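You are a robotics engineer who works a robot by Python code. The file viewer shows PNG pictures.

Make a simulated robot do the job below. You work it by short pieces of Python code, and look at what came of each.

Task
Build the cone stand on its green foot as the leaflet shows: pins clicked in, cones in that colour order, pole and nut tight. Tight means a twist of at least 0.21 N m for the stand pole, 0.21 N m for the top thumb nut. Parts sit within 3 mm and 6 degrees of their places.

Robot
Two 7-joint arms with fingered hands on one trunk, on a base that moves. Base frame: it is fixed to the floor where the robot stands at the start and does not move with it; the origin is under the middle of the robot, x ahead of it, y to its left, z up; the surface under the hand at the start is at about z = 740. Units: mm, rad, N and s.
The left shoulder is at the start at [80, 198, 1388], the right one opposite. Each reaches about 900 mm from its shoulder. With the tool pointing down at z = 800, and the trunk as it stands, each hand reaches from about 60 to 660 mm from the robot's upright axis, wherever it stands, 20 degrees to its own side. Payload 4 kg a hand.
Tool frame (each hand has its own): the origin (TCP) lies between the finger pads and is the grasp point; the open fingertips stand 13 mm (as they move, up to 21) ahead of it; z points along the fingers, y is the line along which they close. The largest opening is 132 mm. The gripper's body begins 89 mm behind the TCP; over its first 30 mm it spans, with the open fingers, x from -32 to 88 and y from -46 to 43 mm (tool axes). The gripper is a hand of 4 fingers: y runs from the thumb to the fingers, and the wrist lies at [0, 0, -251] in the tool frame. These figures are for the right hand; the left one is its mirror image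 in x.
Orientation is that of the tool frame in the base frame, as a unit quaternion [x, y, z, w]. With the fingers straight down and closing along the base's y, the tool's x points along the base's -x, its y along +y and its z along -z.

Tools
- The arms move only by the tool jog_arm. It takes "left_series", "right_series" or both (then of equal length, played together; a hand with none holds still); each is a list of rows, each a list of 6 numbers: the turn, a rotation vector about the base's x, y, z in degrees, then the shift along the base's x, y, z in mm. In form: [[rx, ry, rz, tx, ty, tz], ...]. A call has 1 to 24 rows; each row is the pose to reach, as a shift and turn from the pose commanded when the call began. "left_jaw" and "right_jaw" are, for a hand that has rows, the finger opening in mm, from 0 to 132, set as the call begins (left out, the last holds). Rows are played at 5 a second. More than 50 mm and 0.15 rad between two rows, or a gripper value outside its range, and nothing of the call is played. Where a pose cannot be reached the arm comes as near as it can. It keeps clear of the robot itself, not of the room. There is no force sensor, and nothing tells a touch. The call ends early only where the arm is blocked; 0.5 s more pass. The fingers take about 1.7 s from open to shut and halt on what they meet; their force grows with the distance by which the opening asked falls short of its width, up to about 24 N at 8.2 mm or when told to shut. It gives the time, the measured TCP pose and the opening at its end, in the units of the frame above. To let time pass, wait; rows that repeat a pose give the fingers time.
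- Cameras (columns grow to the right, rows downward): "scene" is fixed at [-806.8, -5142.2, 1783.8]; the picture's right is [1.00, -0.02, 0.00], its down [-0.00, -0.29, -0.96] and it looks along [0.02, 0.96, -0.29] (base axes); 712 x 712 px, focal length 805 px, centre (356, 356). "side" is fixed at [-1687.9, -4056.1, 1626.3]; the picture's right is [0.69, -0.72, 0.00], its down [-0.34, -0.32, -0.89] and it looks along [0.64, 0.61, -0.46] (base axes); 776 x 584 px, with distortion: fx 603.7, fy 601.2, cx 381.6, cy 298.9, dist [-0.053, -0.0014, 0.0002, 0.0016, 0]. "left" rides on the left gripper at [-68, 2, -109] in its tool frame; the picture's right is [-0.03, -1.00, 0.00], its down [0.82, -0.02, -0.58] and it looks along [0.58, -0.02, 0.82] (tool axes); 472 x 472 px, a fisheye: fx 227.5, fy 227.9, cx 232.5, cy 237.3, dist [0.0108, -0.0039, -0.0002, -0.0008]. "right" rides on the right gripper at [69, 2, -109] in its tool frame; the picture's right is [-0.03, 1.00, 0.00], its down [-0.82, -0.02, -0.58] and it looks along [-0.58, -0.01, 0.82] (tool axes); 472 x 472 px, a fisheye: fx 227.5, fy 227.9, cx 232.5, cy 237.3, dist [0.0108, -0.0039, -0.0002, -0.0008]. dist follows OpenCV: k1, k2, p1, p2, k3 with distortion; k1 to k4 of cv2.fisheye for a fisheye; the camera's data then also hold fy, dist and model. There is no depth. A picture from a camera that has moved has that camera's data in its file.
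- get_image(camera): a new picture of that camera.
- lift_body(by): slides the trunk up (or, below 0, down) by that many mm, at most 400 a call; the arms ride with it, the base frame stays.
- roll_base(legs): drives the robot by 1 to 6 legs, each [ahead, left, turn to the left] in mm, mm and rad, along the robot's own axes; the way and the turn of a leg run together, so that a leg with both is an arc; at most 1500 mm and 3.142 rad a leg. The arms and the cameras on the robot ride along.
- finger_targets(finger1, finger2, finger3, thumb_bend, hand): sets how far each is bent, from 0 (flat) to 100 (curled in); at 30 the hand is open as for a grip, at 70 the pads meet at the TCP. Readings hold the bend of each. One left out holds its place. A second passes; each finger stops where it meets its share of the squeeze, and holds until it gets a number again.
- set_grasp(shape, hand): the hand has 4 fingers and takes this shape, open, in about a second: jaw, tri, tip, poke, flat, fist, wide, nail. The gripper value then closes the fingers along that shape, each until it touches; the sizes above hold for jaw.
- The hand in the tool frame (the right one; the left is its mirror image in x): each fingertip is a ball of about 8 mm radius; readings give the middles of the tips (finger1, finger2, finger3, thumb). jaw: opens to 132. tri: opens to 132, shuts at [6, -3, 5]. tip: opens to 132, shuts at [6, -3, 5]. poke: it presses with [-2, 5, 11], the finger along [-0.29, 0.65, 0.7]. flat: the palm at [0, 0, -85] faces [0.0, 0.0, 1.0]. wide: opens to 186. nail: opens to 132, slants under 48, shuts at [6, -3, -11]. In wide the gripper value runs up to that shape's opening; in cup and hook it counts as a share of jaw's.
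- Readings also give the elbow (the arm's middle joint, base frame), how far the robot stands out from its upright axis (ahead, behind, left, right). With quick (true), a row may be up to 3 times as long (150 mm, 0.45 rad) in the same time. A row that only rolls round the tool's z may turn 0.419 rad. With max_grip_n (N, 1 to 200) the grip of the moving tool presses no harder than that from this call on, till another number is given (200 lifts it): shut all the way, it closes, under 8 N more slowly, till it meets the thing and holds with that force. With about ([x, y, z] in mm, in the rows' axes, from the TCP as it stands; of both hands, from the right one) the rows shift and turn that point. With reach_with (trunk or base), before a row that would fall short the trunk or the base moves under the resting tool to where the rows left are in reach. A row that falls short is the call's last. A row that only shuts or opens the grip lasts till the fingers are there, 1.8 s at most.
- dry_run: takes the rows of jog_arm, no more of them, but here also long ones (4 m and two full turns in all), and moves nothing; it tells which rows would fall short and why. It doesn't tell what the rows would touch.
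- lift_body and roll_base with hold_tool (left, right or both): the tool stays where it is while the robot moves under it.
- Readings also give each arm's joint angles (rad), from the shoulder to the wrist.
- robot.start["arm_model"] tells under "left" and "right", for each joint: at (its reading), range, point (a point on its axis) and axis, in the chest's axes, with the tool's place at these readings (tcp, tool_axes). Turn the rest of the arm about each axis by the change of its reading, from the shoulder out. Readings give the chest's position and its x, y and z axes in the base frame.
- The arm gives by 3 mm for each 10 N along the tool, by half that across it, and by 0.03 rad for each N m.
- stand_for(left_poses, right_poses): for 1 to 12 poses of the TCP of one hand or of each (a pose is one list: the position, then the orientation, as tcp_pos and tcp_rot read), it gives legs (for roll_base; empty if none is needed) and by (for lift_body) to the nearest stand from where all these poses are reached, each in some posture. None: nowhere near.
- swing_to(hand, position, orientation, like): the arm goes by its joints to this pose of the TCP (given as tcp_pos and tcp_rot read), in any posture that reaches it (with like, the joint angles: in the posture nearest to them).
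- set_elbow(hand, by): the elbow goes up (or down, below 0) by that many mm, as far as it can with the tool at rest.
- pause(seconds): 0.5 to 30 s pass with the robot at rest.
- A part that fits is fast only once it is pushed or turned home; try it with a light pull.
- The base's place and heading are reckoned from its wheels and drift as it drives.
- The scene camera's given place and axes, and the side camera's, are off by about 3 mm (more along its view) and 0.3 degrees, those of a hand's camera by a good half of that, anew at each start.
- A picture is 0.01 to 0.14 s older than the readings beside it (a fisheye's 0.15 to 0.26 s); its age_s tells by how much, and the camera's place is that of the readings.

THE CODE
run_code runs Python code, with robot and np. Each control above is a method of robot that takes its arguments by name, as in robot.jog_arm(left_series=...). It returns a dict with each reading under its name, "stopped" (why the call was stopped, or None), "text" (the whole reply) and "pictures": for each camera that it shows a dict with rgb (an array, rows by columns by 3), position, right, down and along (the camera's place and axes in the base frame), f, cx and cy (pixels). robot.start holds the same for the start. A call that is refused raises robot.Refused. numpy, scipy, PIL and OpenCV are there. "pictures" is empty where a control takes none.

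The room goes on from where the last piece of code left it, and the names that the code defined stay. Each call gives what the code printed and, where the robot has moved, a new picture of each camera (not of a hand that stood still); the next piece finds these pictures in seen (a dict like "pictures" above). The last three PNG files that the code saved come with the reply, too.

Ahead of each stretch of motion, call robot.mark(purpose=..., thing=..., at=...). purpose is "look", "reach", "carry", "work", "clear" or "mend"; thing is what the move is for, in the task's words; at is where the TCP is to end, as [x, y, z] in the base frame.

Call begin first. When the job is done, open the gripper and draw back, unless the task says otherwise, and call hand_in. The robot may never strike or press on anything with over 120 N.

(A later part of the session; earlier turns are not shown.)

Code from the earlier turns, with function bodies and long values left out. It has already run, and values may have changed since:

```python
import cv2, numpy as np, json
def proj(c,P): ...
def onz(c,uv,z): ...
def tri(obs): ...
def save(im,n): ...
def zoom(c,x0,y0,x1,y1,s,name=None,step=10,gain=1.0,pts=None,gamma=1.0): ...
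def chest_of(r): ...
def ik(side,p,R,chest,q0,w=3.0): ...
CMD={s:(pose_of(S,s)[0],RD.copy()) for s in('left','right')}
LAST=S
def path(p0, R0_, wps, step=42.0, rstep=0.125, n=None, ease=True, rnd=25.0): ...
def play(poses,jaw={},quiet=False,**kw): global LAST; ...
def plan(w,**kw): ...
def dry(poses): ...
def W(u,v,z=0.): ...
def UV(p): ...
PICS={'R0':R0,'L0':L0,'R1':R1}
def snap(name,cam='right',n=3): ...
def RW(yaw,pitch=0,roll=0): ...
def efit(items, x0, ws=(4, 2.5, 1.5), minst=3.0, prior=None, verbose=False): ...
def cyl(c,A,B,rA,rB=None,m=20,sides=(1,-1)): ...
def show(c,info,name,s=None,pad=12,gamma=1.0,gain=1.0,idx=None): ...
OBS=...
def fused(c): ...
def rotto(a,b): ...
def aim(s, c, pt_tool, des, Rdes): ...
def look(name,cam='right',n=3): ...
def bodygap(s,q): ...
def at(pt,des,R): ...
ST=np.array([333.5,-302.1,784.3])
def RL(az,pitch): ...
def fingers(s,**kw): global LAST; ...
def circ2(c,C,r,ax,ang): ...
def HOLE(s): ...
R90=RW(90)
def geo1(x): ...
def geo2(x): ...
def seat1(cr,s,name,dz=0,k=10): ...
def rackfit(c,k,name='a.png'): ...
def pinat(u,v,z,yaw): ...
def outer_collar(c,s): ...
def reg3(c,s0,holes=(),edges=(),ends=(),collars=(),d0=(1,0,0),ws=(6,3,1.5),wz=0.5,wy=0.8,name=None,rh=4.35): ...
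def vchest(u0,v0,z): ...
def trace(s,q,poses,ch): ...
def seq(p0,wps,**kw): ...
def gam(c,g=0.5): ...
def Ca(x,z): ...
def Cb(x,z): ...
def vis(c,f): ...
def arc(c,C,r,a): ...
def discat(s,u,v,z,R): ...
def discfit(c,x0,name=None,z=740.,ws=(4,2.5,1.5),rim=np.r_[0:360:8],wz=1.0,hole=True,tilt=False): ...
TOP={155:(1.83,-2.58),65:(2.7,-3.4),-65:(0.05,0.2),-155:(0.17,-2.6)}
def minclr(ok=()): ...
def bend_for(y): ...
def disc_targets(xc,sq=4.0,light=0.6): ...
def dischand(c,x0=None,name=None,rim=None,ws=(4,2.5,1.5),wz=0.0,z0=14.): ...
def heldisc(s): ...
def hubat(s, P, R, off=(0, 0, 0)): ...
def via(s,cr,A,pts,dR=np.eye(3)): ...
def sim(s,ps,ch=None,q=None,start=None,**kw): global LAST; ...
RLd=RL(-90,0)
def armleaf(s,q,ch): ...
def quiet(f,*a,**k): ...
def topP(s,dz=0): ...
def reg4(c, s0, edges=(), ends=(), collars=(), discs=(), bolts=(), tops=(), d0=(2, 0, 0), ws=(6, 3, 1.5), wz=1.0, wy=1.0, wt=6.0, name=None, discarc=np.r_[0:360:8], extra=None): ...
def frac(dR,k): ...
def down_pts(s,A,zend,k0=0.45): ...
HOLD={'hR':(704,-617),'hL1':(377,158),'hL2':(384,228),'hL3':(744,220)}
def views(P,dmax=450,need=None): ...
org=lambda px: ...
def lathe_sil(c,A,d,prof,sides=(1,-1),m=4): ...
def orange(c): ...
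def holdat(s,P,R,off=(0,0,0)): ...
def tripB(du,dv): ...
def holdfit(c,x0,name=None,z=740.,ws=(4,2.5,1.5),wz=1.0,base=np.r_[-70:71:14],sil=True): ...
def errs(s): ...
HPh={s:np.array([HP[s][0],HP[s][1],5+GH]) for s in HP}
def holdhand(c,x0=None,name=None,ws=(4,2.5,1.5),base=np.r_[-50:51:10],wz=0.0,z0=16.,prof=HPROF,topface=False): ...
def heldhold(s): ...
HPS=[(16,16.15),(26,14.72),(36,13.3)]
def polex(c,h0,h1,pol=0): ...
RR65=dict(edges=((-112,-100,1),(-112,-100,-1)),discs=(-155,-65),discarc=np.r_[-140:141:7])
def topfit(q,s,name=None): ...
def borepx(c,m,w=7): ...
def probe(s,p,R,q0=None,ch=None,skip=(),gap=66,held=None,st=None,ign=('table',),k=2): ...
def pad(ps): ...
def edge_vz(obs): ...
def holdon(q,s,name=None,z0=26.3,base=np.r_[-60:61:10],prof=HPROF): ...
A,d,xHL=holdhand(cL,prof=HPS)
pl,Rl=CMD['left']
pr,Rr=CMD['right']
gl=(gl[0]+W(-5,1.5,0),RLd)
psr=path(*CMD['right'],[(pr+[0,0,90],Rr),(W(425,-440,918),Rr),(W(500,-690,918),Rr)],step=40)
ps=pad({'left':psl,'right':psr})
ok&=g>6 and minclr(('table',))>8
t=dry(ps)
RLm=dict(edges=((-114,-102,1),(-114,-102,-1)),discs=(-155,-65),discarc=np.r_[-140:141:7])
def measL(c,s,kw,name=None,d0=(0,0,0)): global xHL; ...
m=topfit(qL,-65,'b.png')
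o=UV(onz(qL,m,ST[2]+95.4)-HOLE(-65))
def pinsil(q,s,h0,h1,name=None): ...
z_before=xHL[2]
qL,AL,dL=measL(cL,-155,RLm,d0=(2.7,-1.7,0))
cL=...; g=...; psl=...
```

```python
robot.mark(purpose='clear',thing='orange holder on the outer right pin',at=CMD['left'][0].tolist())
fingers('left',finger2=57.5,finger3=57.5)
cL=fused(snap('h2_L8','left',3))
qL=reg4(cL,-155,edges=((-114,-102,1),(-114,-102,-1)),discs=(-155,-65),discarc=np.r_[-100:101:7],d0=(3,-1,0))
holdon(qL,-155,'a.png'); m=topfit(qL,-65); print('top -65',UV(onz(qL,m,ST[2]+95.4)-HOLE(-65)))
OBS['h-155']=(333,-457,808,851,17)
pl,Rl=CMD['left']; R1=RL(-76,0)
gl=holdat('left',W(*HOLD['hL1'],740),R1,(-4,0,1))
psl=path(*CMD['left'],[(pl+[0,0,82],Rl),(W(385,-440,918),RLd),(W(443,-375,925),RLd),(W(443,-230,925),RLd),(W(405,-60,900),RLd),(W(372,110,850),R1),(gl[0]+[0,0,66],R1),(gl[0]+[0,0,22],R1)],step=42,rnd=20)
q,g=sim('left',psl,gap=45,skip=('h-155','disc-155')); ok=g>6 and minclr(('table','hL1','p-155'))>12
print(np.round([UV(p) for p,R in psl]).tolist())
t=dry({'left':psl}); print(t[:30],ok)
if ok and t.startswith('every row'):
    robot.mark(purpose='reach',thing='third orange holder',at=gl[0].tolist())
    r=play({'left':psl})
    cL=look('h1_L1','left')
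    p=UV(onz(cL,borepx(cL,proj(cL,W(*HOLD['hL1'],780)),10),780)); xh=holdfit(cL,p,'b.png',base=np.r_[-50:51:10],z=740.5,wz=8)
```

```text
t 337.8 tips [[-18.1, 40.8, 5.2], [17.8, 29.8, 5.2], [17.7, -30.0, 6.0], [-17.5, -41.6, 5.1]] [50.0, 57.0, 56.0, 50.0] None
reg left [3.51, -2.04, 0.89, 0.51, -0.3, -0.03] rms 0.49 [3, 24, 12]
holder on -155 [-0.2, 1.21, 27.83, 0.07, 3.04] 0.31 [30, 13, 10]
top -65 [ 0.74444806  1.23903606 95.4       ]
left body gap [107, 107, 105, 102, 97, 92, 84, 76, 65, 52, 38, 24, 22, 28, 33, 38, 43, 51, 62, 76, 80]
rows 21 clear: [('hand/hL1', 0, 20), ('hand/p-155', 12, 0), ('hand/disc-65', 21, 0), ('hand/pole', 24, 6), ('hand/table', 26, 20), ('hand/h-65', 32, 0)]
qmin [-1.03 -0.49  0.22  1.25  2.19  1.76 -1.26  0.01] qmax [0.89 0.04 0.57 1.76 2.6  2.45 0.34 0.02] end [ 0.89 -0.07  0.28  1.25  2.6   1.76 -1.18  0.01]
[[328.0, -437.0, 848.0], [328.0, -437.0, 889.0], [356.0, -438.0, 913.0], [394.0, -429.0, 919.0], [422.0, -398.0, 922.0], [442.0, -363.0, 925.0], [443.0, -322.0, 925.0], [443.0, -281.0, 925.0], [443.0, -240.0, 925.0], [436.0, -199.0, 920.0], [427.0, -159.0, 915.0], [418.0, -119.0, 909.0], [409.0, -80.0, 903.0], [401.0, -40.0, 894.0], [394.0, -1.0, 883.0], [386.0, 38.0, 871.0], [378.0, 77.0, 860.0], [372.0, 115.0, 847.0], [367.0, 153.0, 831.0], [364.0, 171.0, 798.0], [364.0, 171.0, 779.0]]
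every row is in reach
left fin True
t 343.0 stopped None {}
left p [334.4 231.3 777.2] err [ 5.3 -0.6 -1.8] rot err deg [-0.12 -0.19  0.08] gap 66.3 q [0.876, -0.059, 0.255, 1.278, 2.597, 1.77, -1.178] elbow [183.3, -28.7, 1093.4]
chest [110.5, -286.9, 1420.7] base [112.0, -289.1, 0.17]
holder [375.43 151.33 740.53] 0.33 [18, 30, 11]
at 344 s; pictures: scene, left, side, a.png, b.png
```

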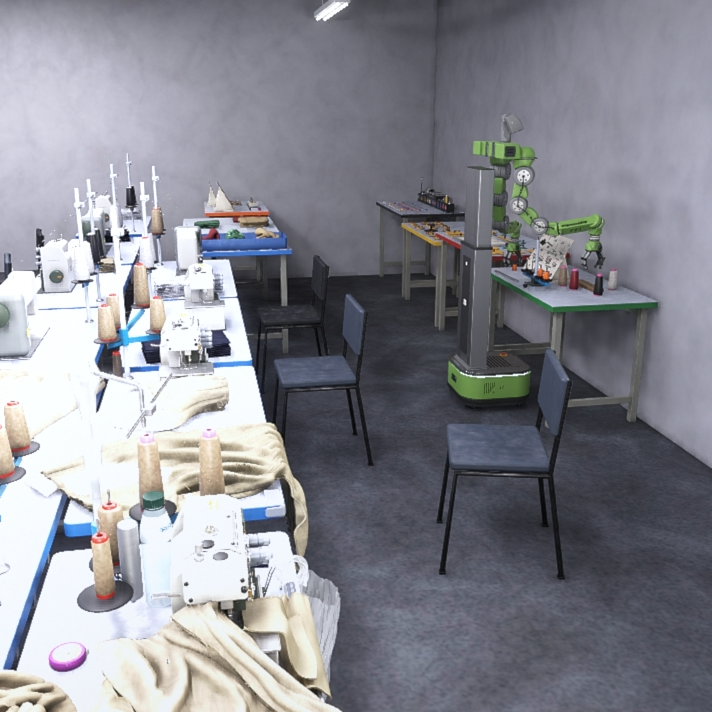

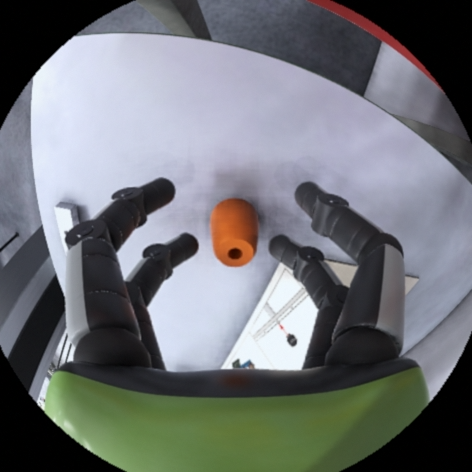

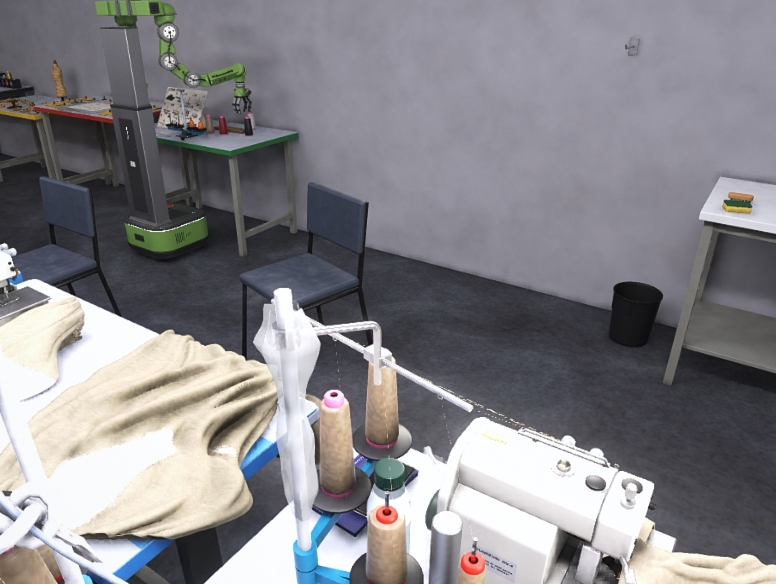

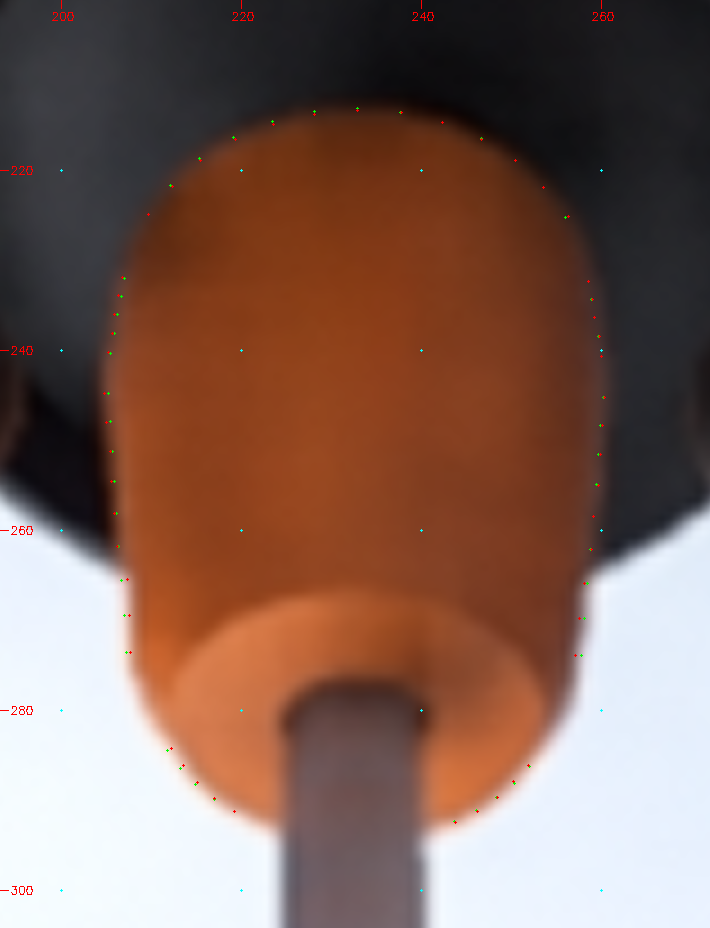

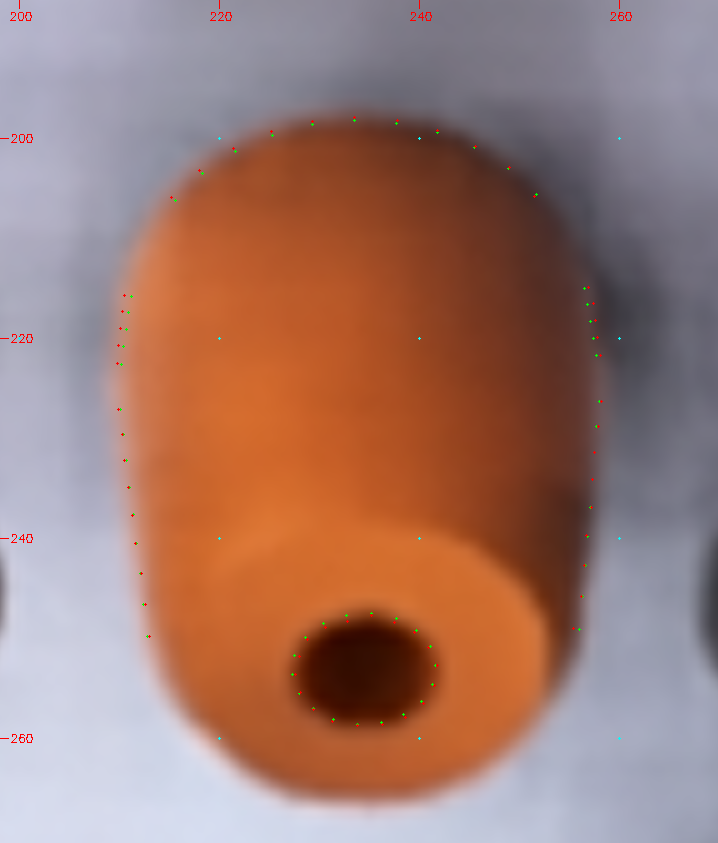

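```python
gl=aim('left',cL,HPh['left']+[0.2,0,0.3],W(*xh),R1); print(UV(gl[0]-CMD['left'][0]))
r=play(plan({'left':[gl]},step=12))
cL=look('h1_L2','left'); xh2=holdfit(cL,xh,base=np.r_[-50:51:10],z=740.5,wz=8)
e=cL['tR'].T@(W(*xh2)-cL['tp'])-HPh['left']; print('off',np.round(e,2))
if abs(e[0])<1.6 and abs(e[1])<2.5 and abs(e[2])<2:
    fingers('left',finger2=62.5,finger3=62.5)
    cL=fused(snap('h1_L3','left',3)); A,d,xHL=holdhand(cL,prof=HPS)
    del OBS['hL1']
    pl,Rl=CMD['left']
    gl=at(xHL[:3],topP(65,13),RLd); gl=(gl[0]+W(-4,2,1),RLd)
    psl=path(*CMD['left'],[(pl+W(-2,0,45),Rl),(W(375,60,850),RLd),(W(400,-70,912),RLd),(W(385,-160,922),RLd),(gl[0]+W(10,5,12),RLd),gl],step=42,rnd=20)
    q,g=sim('left',psl,gap=50,held=heldhold('left')); ok=g>6 and minclr(('table','held/p65'))>12
    t=dry({'left':psl}); print(t[:30],ok)
    if ok and t.startswith('every row'):
        robot.mark(purpose='carry',thing='third orange holder to the inner left pin',at=gl[0].tolist())
        r=play({'left':psl})
        cL=look('h1_L4','left'); save(zoom(cL,130,20,340,330,3.5,step=20,gamma=.7),'a.png')
```

```text
[  0.45772726   1.40473373 -20.43639139]
t 344.5 stopped None {}
left p [335.9 232.9 757.7] err [ 6.6 -0.5 -0.9] rot err deg [-0.24 -0.38  0.12] gap 66.3 q [0.876, -0.019, 0.211, 1.216, 2.635, 1.684, -1.14] elbow [184.9, -24.1, 1093.3]
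chest [110.5, -286.9, 1420.7] base [112.0, -289.1, 0.17]
holder [375.9  151.54 741.28] 0.89 [18, 30, 11]
off [-0.78  0.06  0.62]
t 346.2 tips [[-18.1, 40.8, 5.2], [18.6, 21.5, 5.4], [17.3, -22.6, 4.7], [-17.5, -41.6, 5.1]] [50.0, 62.0, 61.0, 50.0] None
holder in tool [18.64, -0.63, 17.26, 1.51, 0.34] rms 0.28 [18, 20, 11, 11]
left body gap [81, 67, 54, 45, 38, 33, 27, 20, 13, 32, 52, 70, 76]
rows 13 clear: [('held/table', 5, 0), ('held/p65', 10, 12), ('hand/table', 13, 0), ('hand/p65', 26, 12), ('hand/pole', 26, 12), ('hand/p155', 29, 10)]
qmin [-0.52 -0.58  0.26  1.28  2.2   1.78 -1.31  0.01] qmax [ 0.88 -0.06  0.56  1.99  2.58  2.44 -0.36  0.02] end [-0.52 -0.58  0.45  1.99  2.25  2.37 -0.36  0.02]
every row is in reach
left fin True
t 349.2 stopped None {}
left p [ 369.2 -158.2  911.2] err [ 6.6 -2.2  0.2] rot err deg [ 0.28 -0.38  0.3 ] gap 66.3 q [-0.525, -0.579, 0.466, 1.977, 2.25, 2.363, -0.351] elbow [83.9, -53.7, 1106.4]
chest [108.5, -289.6, 1421.4] base [112.0, -289.1, 0.17]
at 350 s; pictures: scene, left, side, a.png
```

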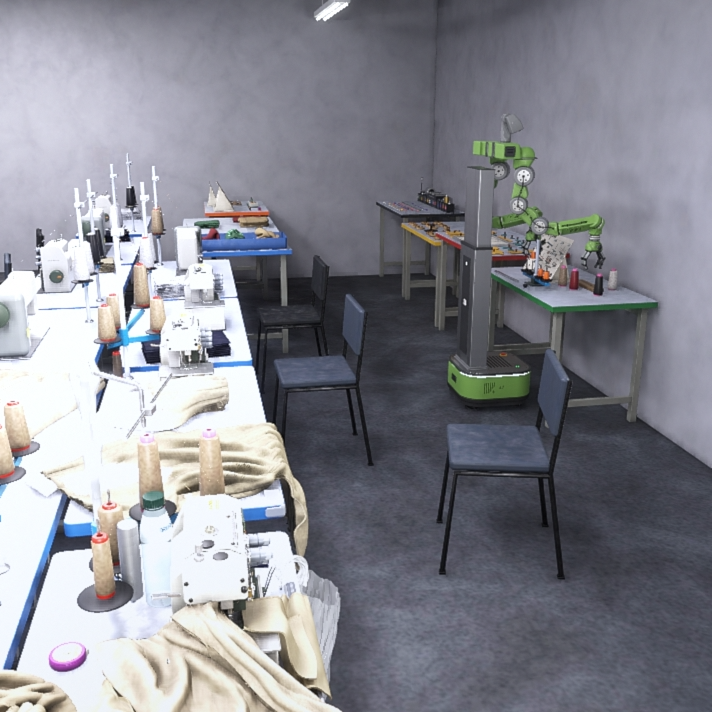

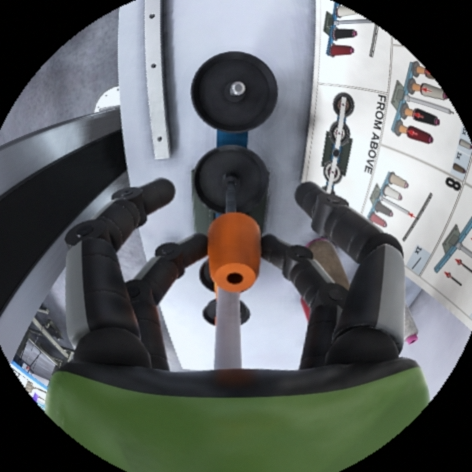

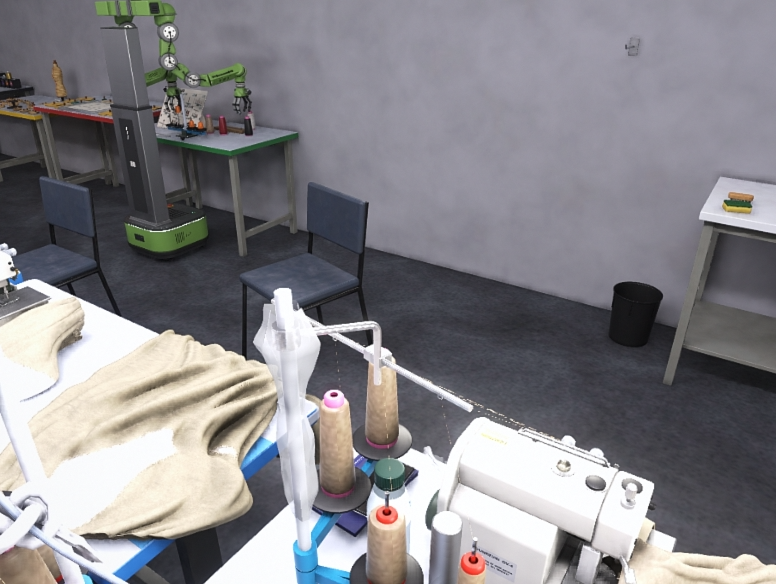

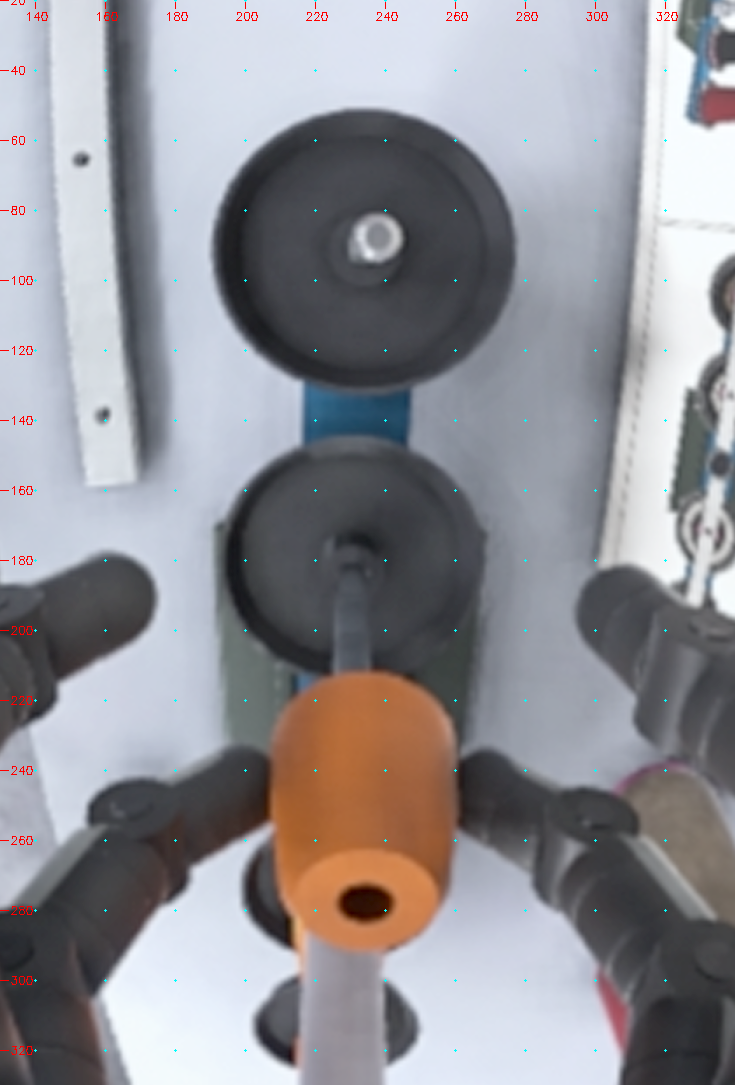

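```python
RL65=dict(edges=((104,116,1),(104,116,-1)),discs=(155,65),discarc=np.r_[-140:141:7])
qL,AL,dL=measL(cL,65,RL65,'a.png',d0=(1,-1,0))
TOP[155]=(0.5,0.5); m=topfit(qL,155,'b.png'); o=UV(onz(qL,m,ST[2]+95.4)-HOLE(155)); print('top 155',o); TOP[155]=(round(o[0],2),round(o[1],2))
pinsil(qL,65,35,70,'c.png')
```

```text
reg left [0.3, -0.62, -0.35, 0.51, 0.01, 0.05] rms 0.36 [6, 35, 22]
holder in tool [17.92, -1.04, 16.44, 1.65, -0.36] rms 0.3 [18, 20, 11, 11]
offset to top [ 2.39 -0.6  15.07] tilt [ 0.21 -1.74]
top 155 [ 1.39306422  0.56870098 95.4       ]
pin top u [-0.26] [16] 0.49
at 350 s; pictures: a.png, b.png, c.png
```

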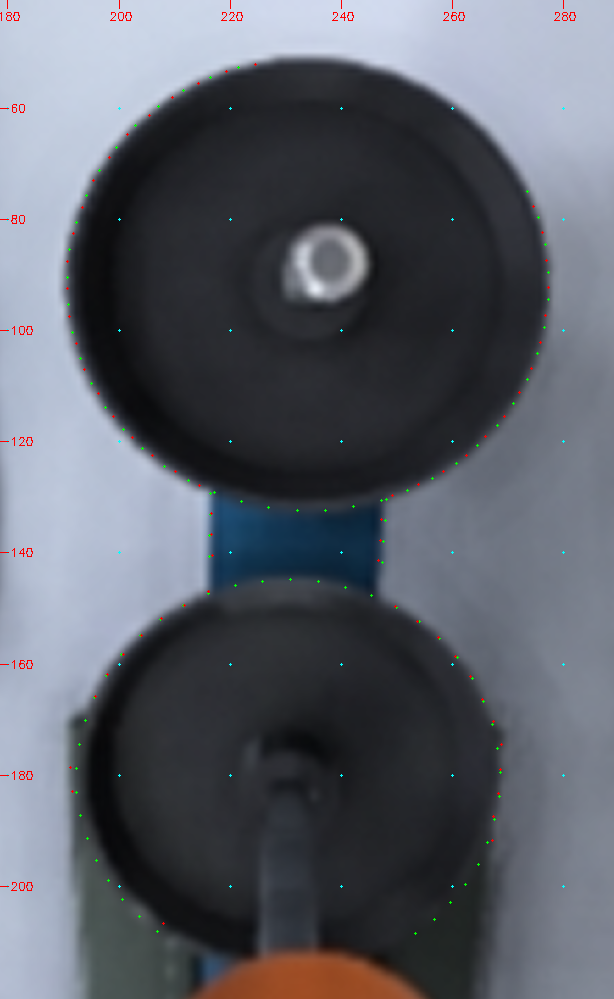

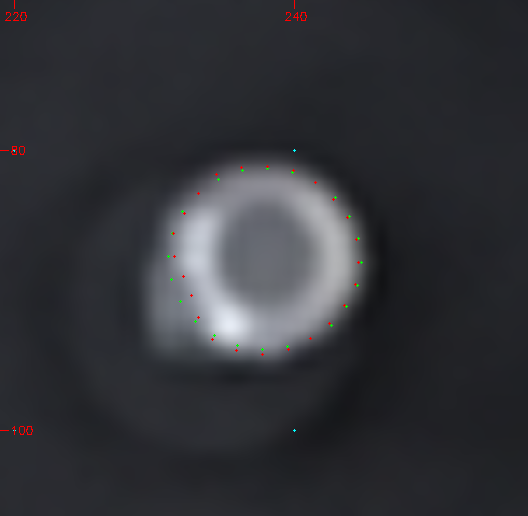

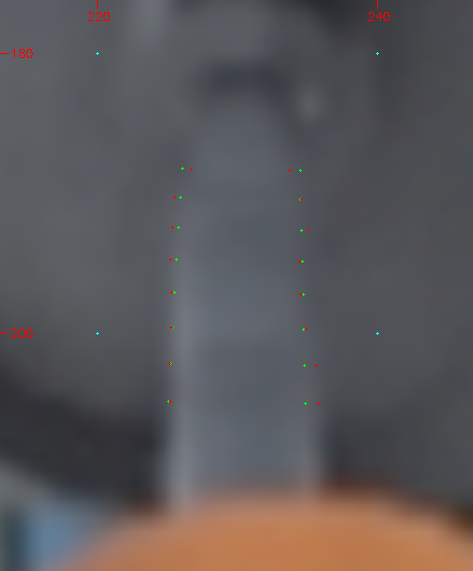

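```python
r=play({'left':via('left',qL,AL,[topP(65,z) for z in(9,4,-1.5,-6)],frac(rotto(dL,[0,0,1]),0.6))})
z_before=xHL[2]
cL=look('h1_L5','left'); qL,AL,dL=measL(cL,65,RL65,d0=(0.5,-0.6,0))
if (AL-topP(65))[2]<-3.5 and abs(xHL[2]-z_before)<1.5 and np.hypot(*(AL-topP(65))[:2])<2.5:
    psl=via('left',qL,AL,down_pts(65,AL,25.0,k0=0.3))
    q,g=sim('left',psl,gap=50,skip=('p65',))
    if g>6 and minclr(('table','disc65'))>5:
        r=play({'left':psl})
        cL=look('h1_L6','left'); save(zoom(cL,130,20,340,330,3,step=20,gamma=.7),'a.png')
```

```text
t 351.0 stopped None {}
left p [ 366.4 -157.1  889.1] err [ 6.4 -1.6 -0.5] rot err deg [ 0.17 -0.33  0.39] gap 66.3 q [-0.506, -0.565, 0.387, 1.976, 2.356, 2.229, -0.278] elbow [70.9, -54.6, 1106.6]
chest [108.8, -289.7, 1421.4] base [112.0, -289.1, 0.17]
reg left [0.9, -0.98, 0.0, 0.57, -0.01, 0.0] rms 0.39 [5, 35, 22]
holder in tool [17.92, -1.12, 16.46, 1.73, -0.38] rms 0.28 [18, 20, 11, 11]
offset to top [-0.08  0.68 -6.4 ] tilt [-0.1  -0.69]
left body gap [74, 73, 73, 73, 73, 73]
rows 6 clear: [('hand/disc65', 9, 5), ('hand/disc155', 16, 5), ('hand/pole', 29, 1), ('hand/p155', 40, 5), ('hand/footblock', 48, 5), ('arm/pole', 48, 5)]
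qmin [-0.5  -0.56  0.25  1.85  2.39  1.94 -0.27  0.  ] qmax [-0.5  -0.5   0.37  1.97  2.52  2.19 -0.13  0.01] end [-0.5  -0.5   0.25  1.85  2.52  1.94 -0.13  0.  ]
t 353.1 stopped None {}
left p [ 366.6 -157.1  826.8] err [ 6.4 -1.   1.2] rot err deg [ 0.1  -0.42  0.3 ] gap 66.3 q [-0.506, -0.49, 0.25, 1.855, 2.52, 1.944, -0.117] elbow [77.4, -53.8, 1099.7]
chest [108.2, -289.9, 1421.5] base [112.0, -289.1, 0.17]
at 354 s; pictures: scene, left, side, a.png
```

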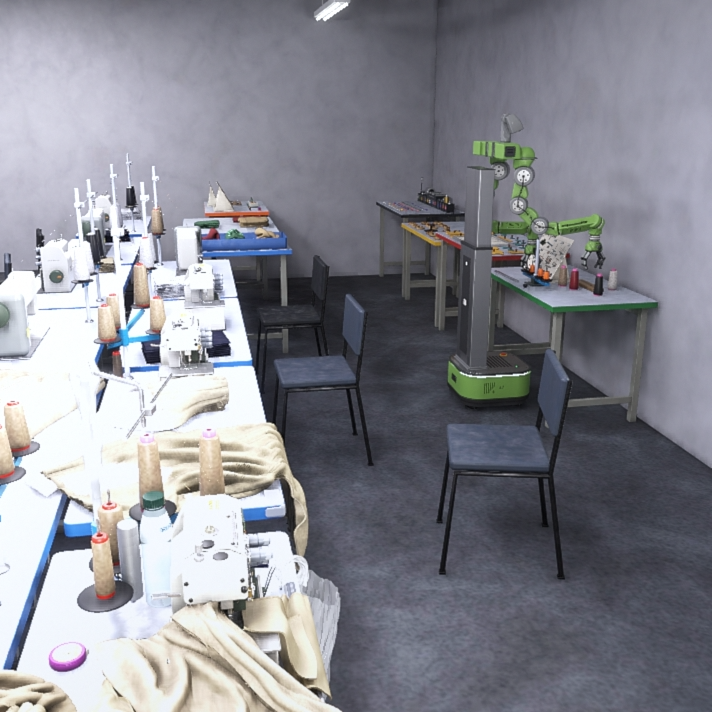

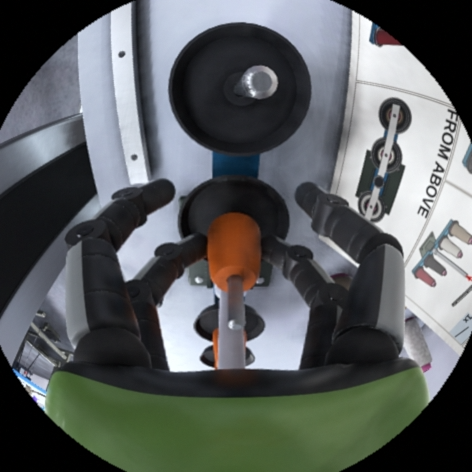

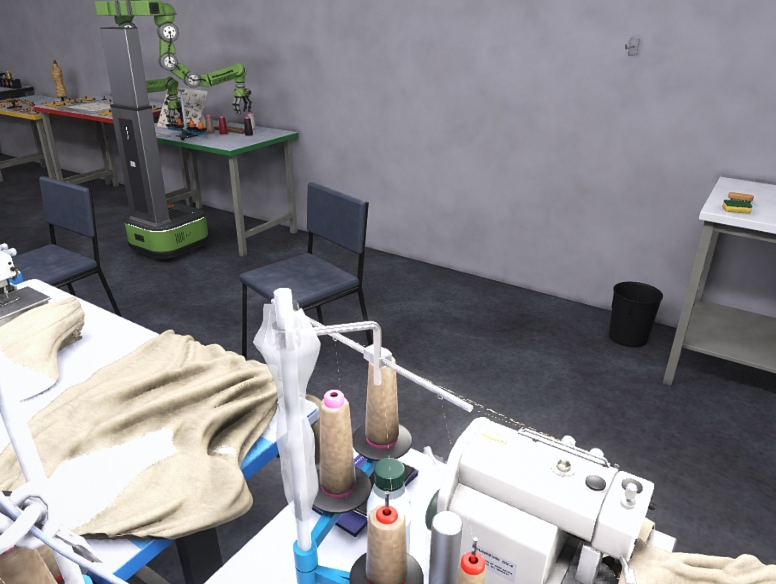

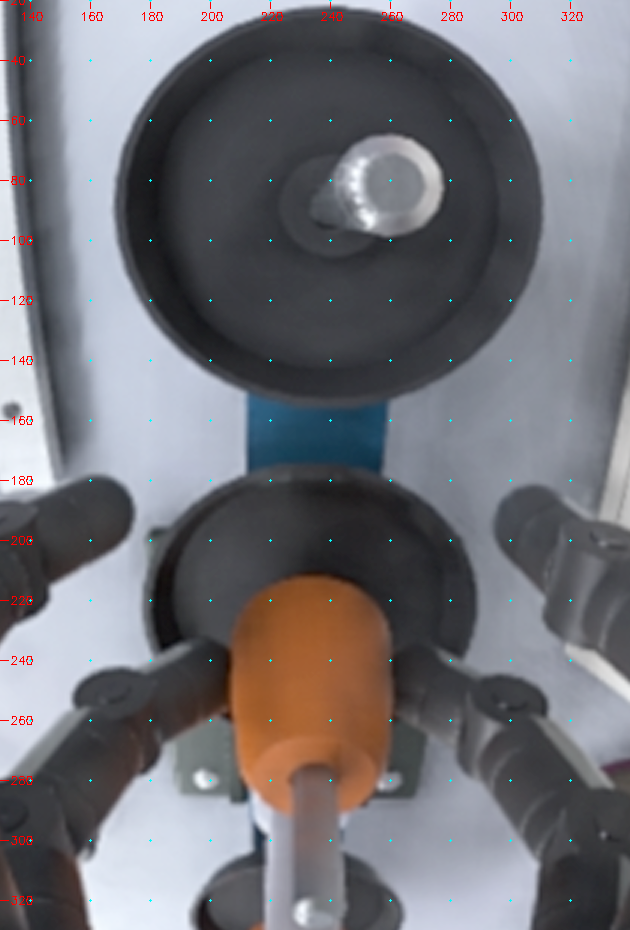

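```python
robot.mark(purpose='clear',thing='orange holder on the inner left pin',at=CMD['left'][0].tolist())
fingers('left',finger2=57.5,finger3=57.5)
cL=fused(snap('h1_L7','left',3))
qL=reg4(cL,65,edges=((104,116,1),(104,116,-1)),discs=(155,65),discarc=np.r_[-100:101:7],bolts=((1,-1),(-1,-1)),d0=(1,-1,0))
holdon(qL,65); TOP[155]=(1.6,0.8); m=topfit(qL,155); o=UV(onz(qL,m,ST[2]+95.4)-HOLE(155)); print('top 155',o); TOP[155]=(round(o[0],2),round(o[1],2))
OBS['h65']=(334,-237,808,851,17)
c6=fused(PICS['B_R6']); c9=fused(PICS['B_R9']); c1=fused(PICS['B_R1'])
save(np.hstack([zoom(c6,10,60,160,240,4.5,step=10,gamma=.8),zoom(c9,0,140,150,320,4.5,step=10,gamma=.8)]),'a.png')
save(np.hstack([zoom(c1,175,195,255,305,7,step=10,gamma=.8),zoom(c1,305,100,415,210,7,step=10,gamma=.6)]),'b.png')
```

```text
t 354.4 tips [[-18.1, 40.8, 5.2], [18.3, 29.5, 4.7], [18.6, -29.6, 5.1], [-17.5, -41.6, 5.1]] [50.0, 57.0, 56.0, 50.0] None
reg left [1.55, -0.29, 0.0, 0.45, 0.11, -0.02] rms 0.39 [6, 24, 21, 22]
holder on 65 [-0.32, 0.94, 28.52, 0.02, 3.41] 0.29 [30, 13, 10]
top 155 [ 1.11562974  0.59454219 95.4       ]
at 354 s; pictures: scene, side, a.png, b.png
```

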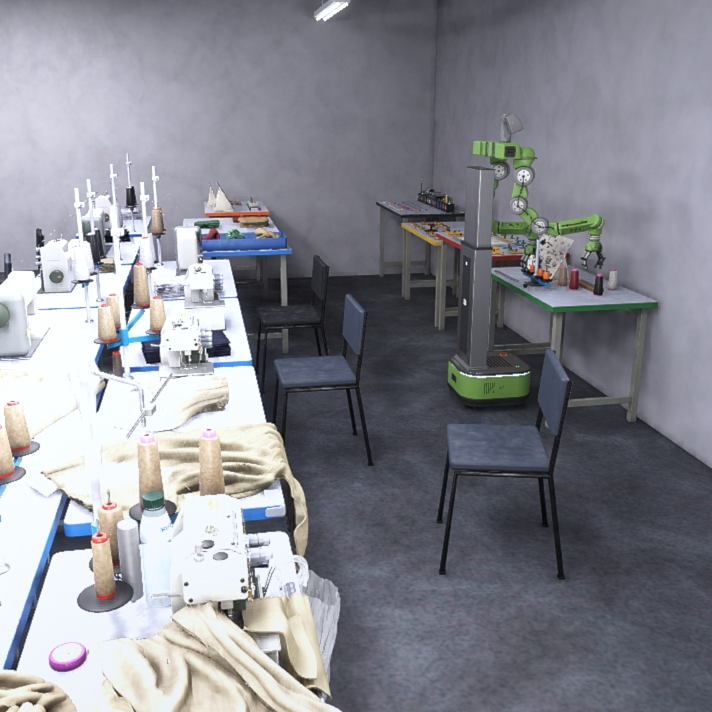

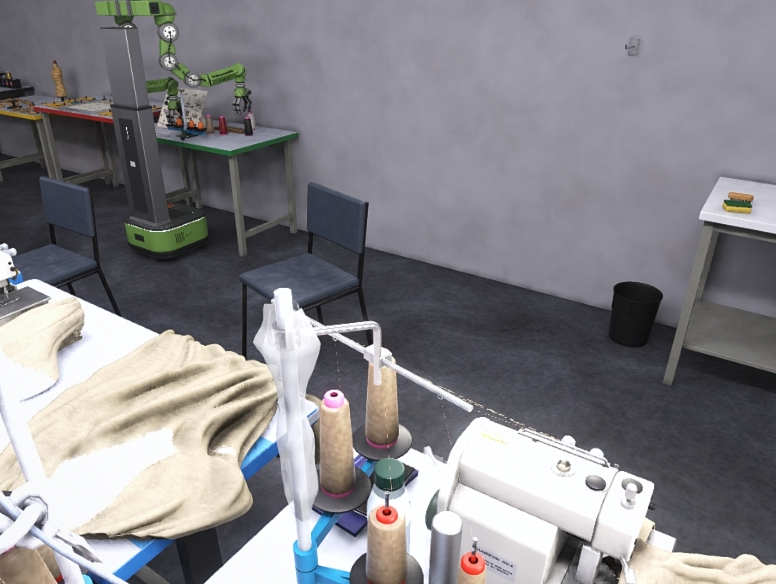

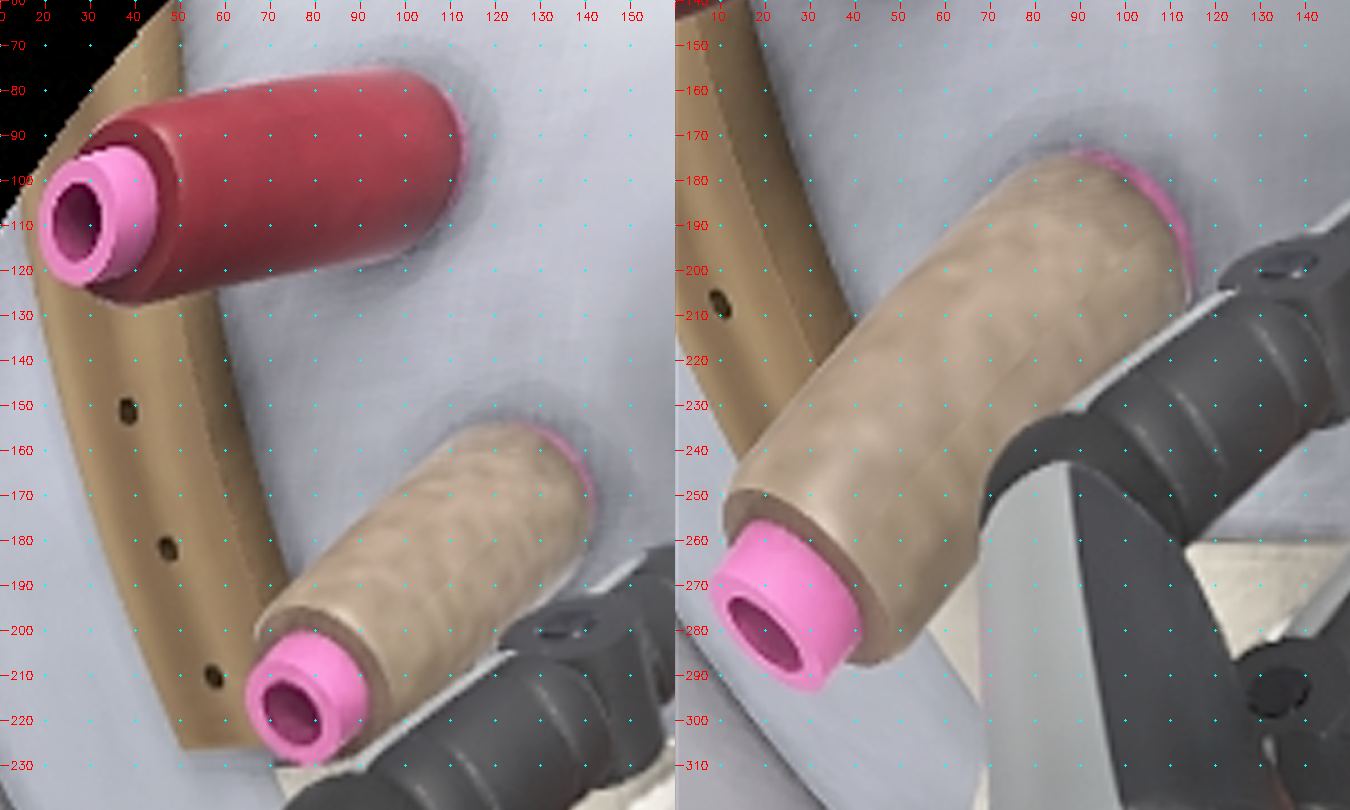

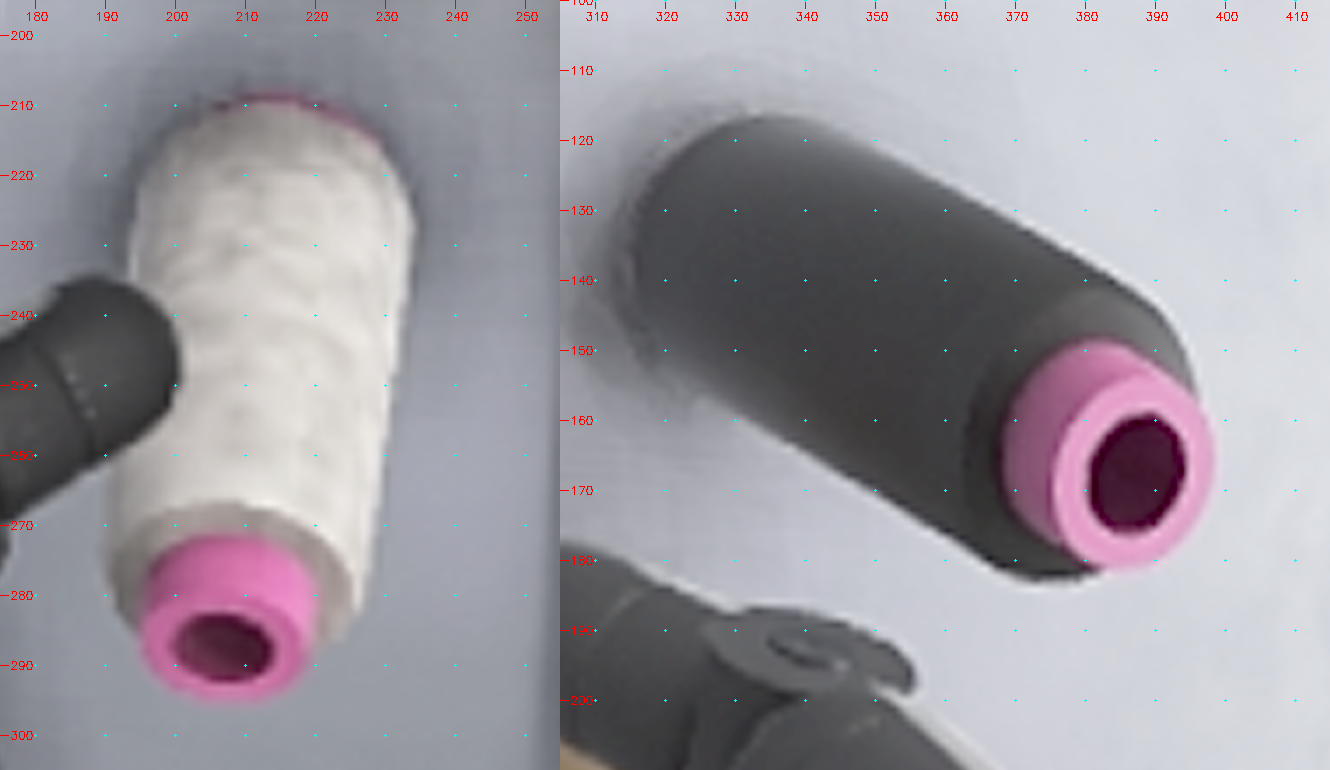

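```python
q6=quiet(reg4,c6,-65,d0=(0,0,0),**RR65); q9=quiet(reg4,c9,-65,edges=((-112,-100,1),(-112,-100,-1)),discs=(-155,),bolts=((1,1),(-1,1)),d0=(0,0,0))
qL5=quiet(reg4,fused(PICS['h2_L5']),-155,d0=(2.7,-1.7,0),**RLm); cp=fused(PICS['park_R1'])
print('tan',[np.round(UV(x),1) if i==0 else x for i,x in enumerate(tri([(q6,(75.3,217.7)),(q9,(19.8,280.7)),(qL5,borepx(qL5,(422,131),5))]))])
print('red',[np.round(UV(x),1) if i==0 else x for i,x in enumerate(tri([(q6,(27.1,109.5)),(cp,borepx(cp,(237,331),4))]))])
Z3=np.array([0,0,1.])
def conemodel(c,A,d,g,parts='btnys',base=np.r_[-50:51:10]):
    H,h1,rb,rn,rn1,ry1,ry0,r0=g; o=[]
    if 'b' in parts: o.append((lambda:circ2(c,A+H*d,rb,d,np.r_[0:360:20]),0,1))
    if 'y' in parts: o.append((lambda:cyl(c,A+12*d,A+(h1-4)*d,ry0+(ry1-ry0)*4/(h1-8),ry1+(ry0-ry1)*4/(h1-8),m=14),'c',0))
    return o
def fitprof(views,x0,g0):
    it=[]
    for c,sides,neck in views:
        def mk(c=c,sides=sides):
            A=lambda x:W(x[0],x[1],740)
            return [(c,lambda x:circ2(c,A(x)+x[2]*Z3,x[4],Z3,np.r_[0:360:20]),0,1),
             (c,lambda x:circ2(c,A(x)+x[2]*Z3,x[5],Z3,np.r_[120:241:12]),(1,-1,0),-1),
             (c,lambda x:circ2(c,A(x)+x[3]*Z3,x[6],Z3,np.r_[-60:61:12]),(0,-1,1),0),
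             (c,lambda x:cyl(c,A(x)+15*Z3,A(x)+100*Z3,x[8],x[7],m=14,sides=sides),(1,0,-1),-1),
             (c,lambda x:circ2(c,A(x),x[9],Z3,np.r_[-30:31:10]),(1,-1,0),-1)]
        it+=mk()
    x,i=efit(it,list(x0)+list(g0),ws=(5,3,2,1.5)); print(np.round(x,2),round(i['rms'],2),i['n']); return x,i
x,i=fitprof([(q6,(1,),1),(q9,(1,),1)],(483,-372),(127,114,7,12,12.5,19,26,24))
save(np.hstack([show(q6,i,None,s=6,idx=range(5))[:560,:600],show(q9,i,None,s=4,idx=range(5,10))[:560,:600]]),'a.png')
x2,i=fitprof([(q6,(1,-1),1)],(508,-481),x[2:]); show(q6,i,'b.png')
```

```text
tan [array([ 481.3, -371.7,  863.5]), [array([-1.24,  1.07]), array([ 0.36, -0.29]), array([-1.36, -0.02])]]
red [array([ 501.9, -482. ,  864.2]), [array([-0.46,  0.41]), array([ 0.24, -0.29])]]
[ 478.85 -372.8   125.22  114.28    7.84   12.52   13.24   21.33   28.06
   25.53] 0.18 [18, 11, 11, 14, 7, 18, 11, 11, 9, 7]
[ 500.86 -482.38  124.72  108.02    7.83   12.55    7.5    21.52   27.55
   25.7 ] 0.12 [18, 11, 8, 25, 7]
at 354 s; pictures: a.png, b.png
```

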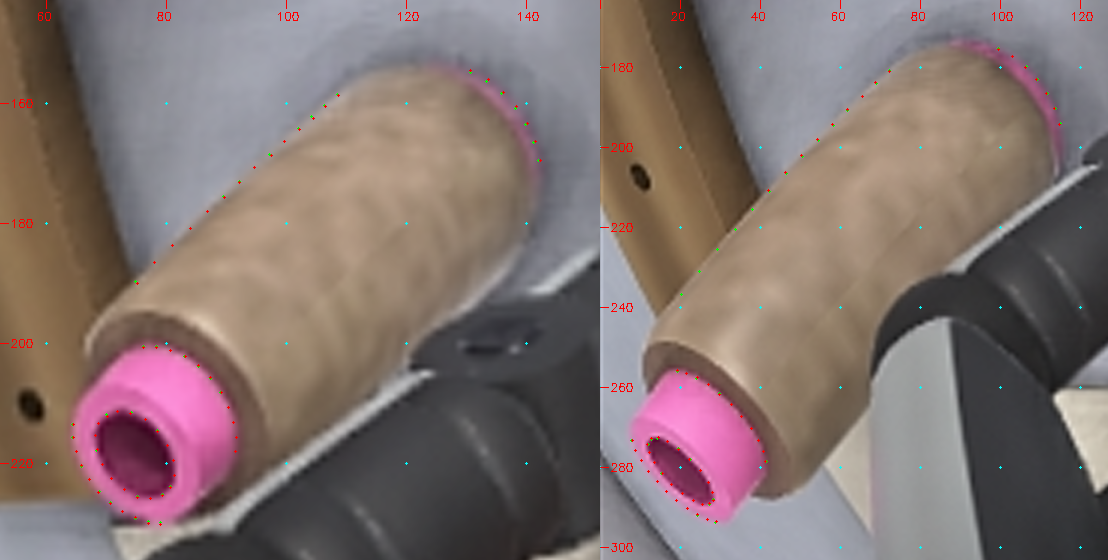

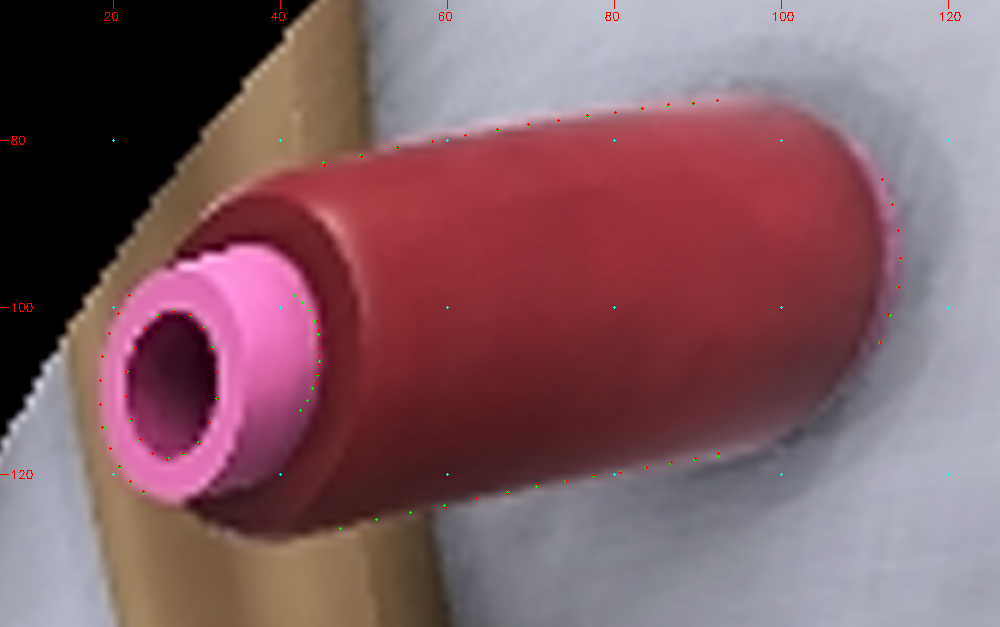

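```python
CG=88.  # grip height on the cone
def coneR(h): return 27.6+(21.5-27.6)*(h-15)/85
def coneat(P,R,off=(0,0,0)): 
    p,R=at(np.array([0,0,5+CG]),P,R); return p+W(*off),R
def heldcone(): return np.array([(0,0,5+CG-h,coneR(h)) for h in(28,50,72,95)]+[(0,0,5+CG-113,13)]+[(19*np.cos(a),19*np.sin(a),5+CG-8,8.5) for a in np.radians(np.arange(0,360,30))])
c1=fused(PICS['B_R1'])
CONE={'tan':(479.5,-372.5),'red':(501,-482.3)}
CONE['white']=tuple(np.round(UV(onz(c1,(207,287.4),865))[:2],1)); CONE['black']=tuple(np.round(UV(onz(c1,(387.3,167.5),865))[:2],1)); print(CONE)
for k in CONE: OBS[k]=(*CONE[k],740,866,28)
SEAT=12.5
def kq(s,p,R,ch,q0,st):
    q=np.array(q0)
    for pp,R_ in path(*st,[(p,R)],step=45,rstep=.3): q,e=ik(s,pp,R_,ch,q)
    return q,e
keys={'left':[('h155',holdat('left',topP(155,13),RLd)),('tan',coneat(W(*CONE['tan'],740),RLd)),('c155hi',coneat(topP(155,12),RLd)),('c155lo',coneat(HOLE(155)+[0,0,SEAT],RLd)),('guide',(W(241,-44,750),RL(-90,0))),('guidehi',(W(333.5,-240,1060),RLd))],
 'right':[('c65hi',coneat(topP(65,12),RW(-50))),('black',coneat(W(*CONE['black'],740),R90)),('c-65hi',coneat(topP(-65,12),R90)),('c-155hi',coneat(topP(-155,12),R90)),('c-155lo',coneat(HOLE(-155)+[0,0,SEAT],R90)),('nut',(W(237,-384,760),R90)),('nuthi',(W(333.5,-302,1075),R90))]}
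ch0=chest_of(LAST); cu=UV(ch0[0])
for u0,v0 in((56,-304),(20,-304),(-10,-304),(-40,-304),(-10,-270),(-40,-270)):
    ch=vchest(u0,v0,1422); o=[]
    for s in keys:
        st=(CMD[s][0]+W(u0-cu[0],v0-cu[1],0),CMD[s][1])
        for nm,(p,R) in keys[s]:
            q,e=kq(s,p,R,ch,LAST[s+'_joint angles'],st); o.append(f"{nm} {'e%.0f '%e if e>1 else ''}g{bodygap(s,q):.0f} {q[5]:.2f} {q[6]:.1f}")
    print((u0,v0),' | '.join(o))
```

```text
{'tan': (479.5, -372.5), 'red': (501, -482.3), 'white': (np.float64(733.2), np.float64(-524.2)), 'black': (np.float64(574.4), np.float64(-655.0))}
(56, -304) h155 g24 2.30 -0.7 | tan g106 1.94 0.0 | c155hi g38 2.63 -0.9 | c155lo g38 2.22 -0.6 | guide g-29 1.51 -1.0 | guidehi g82 2.86 -0.7 | c65hi g103 2.86 2.1 | black g146 1.80 -0.9 | c-65hi g82 2.67 -0.5 | c-155hi g41 2.58 -0.8 | c-155lo g41 2.13 -0.5 | nut g99 1.57 0.4 | nuthi g98 2.86 -0.5
(20, -304) h155 g22 2.34 -0.8 | tan g120 1.87 0.0 | c155hi g34 2.67 -1.0 | c155lo g34 2.26 -0.6 | guide g-8 1.57 -0.9 | guidehi g75 2.86 -0.8 | c65hi g99 2.86 2.0 | black g176 1.71 -0.8 | c-65hi g75 2.67 -0.6 | c-155hi g37 2.61 -0.9 | c-155lo g37 2.17 -0.6 | nut g91 1.60 0.2 | nuthi g90 2.86 -0.6
(-10, -304) h155 g24 2.37 -0.8 | tan g135 1.80 0.0 | c155hi g31 2.70 -1.0 | c155lo g33 2.28 -0.7 | guide g10 1.61 -0.8 | guidehi g70 2.86 -0.8 | c65hi g96 2.86 1.9 | black g206 1.59 -0.8 | c-65hi g70 2.67 -0.7 | c-155hi g34 2.62 -0.9 | c-155lo g34 2.19 -0.6 | nut g83 1.63 0.1 | nuthi g86 2.86 -0.7
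(-40, -304) h155 g34 2.38 -0.8 | tan g154 1.70 0.0 | c155hi g29 2.70 -1.0 | c155lo g40 2.30 -0.7 | guide g33 1.64 -0.8 | guidehi g65 2.86 -0.9 | c65hi g93 2.86 1.9 | black e5 g249 1.34 -0.7 | c-65hi g66 2.66 -0.7 | c-155hi g31 2.63 -0.9 | c-155lo g31 2.20 -0.6 | nut g76 1.65 0.0 | nuthi g82 2.86 -0.7
(-10, -270) h155 g38 2.38 -0.7 | tan g144 1.73 0.1 | c155hi g47 2.71 -0.9 | c155lo g47 2.29 -0.6 | guide g-3 1.60 -0.6 | guidehi g79 2.86 -0.7 | c65hi g91 2.86 1.9 | black g222 1.51 -0.8 | c-65hi g58 2.65 -0.7 | c-155hi g16 2.60 -1.0 | c-155lo g15 2.18 -0.7 | nut g69 1.61 -0.0 | nuthi g79 2.86 -0.7
(-40, -270) h155 g41 2.39 -0.7 | tan g166 1.60 0.1 | c155hi g44 2.71 -0.9 | c155lo g49 2.30 -0.6 | guide g22 1.63 -0.6 | guidehi g75 2.86 -0.8 | c65hi g87 2.86 1.8 | black e13 g251 1.33 -0.7 | c-65hi g54 2.65 -0.8 | c-155hi g15 2.61 -1.0 | c-155lo g18 2.20 -0.7 | nut g62 1.64 -0.1 | nuthi g74 2.86 -0.8
at 354 s; pictures: none, as the robot has not moved
```

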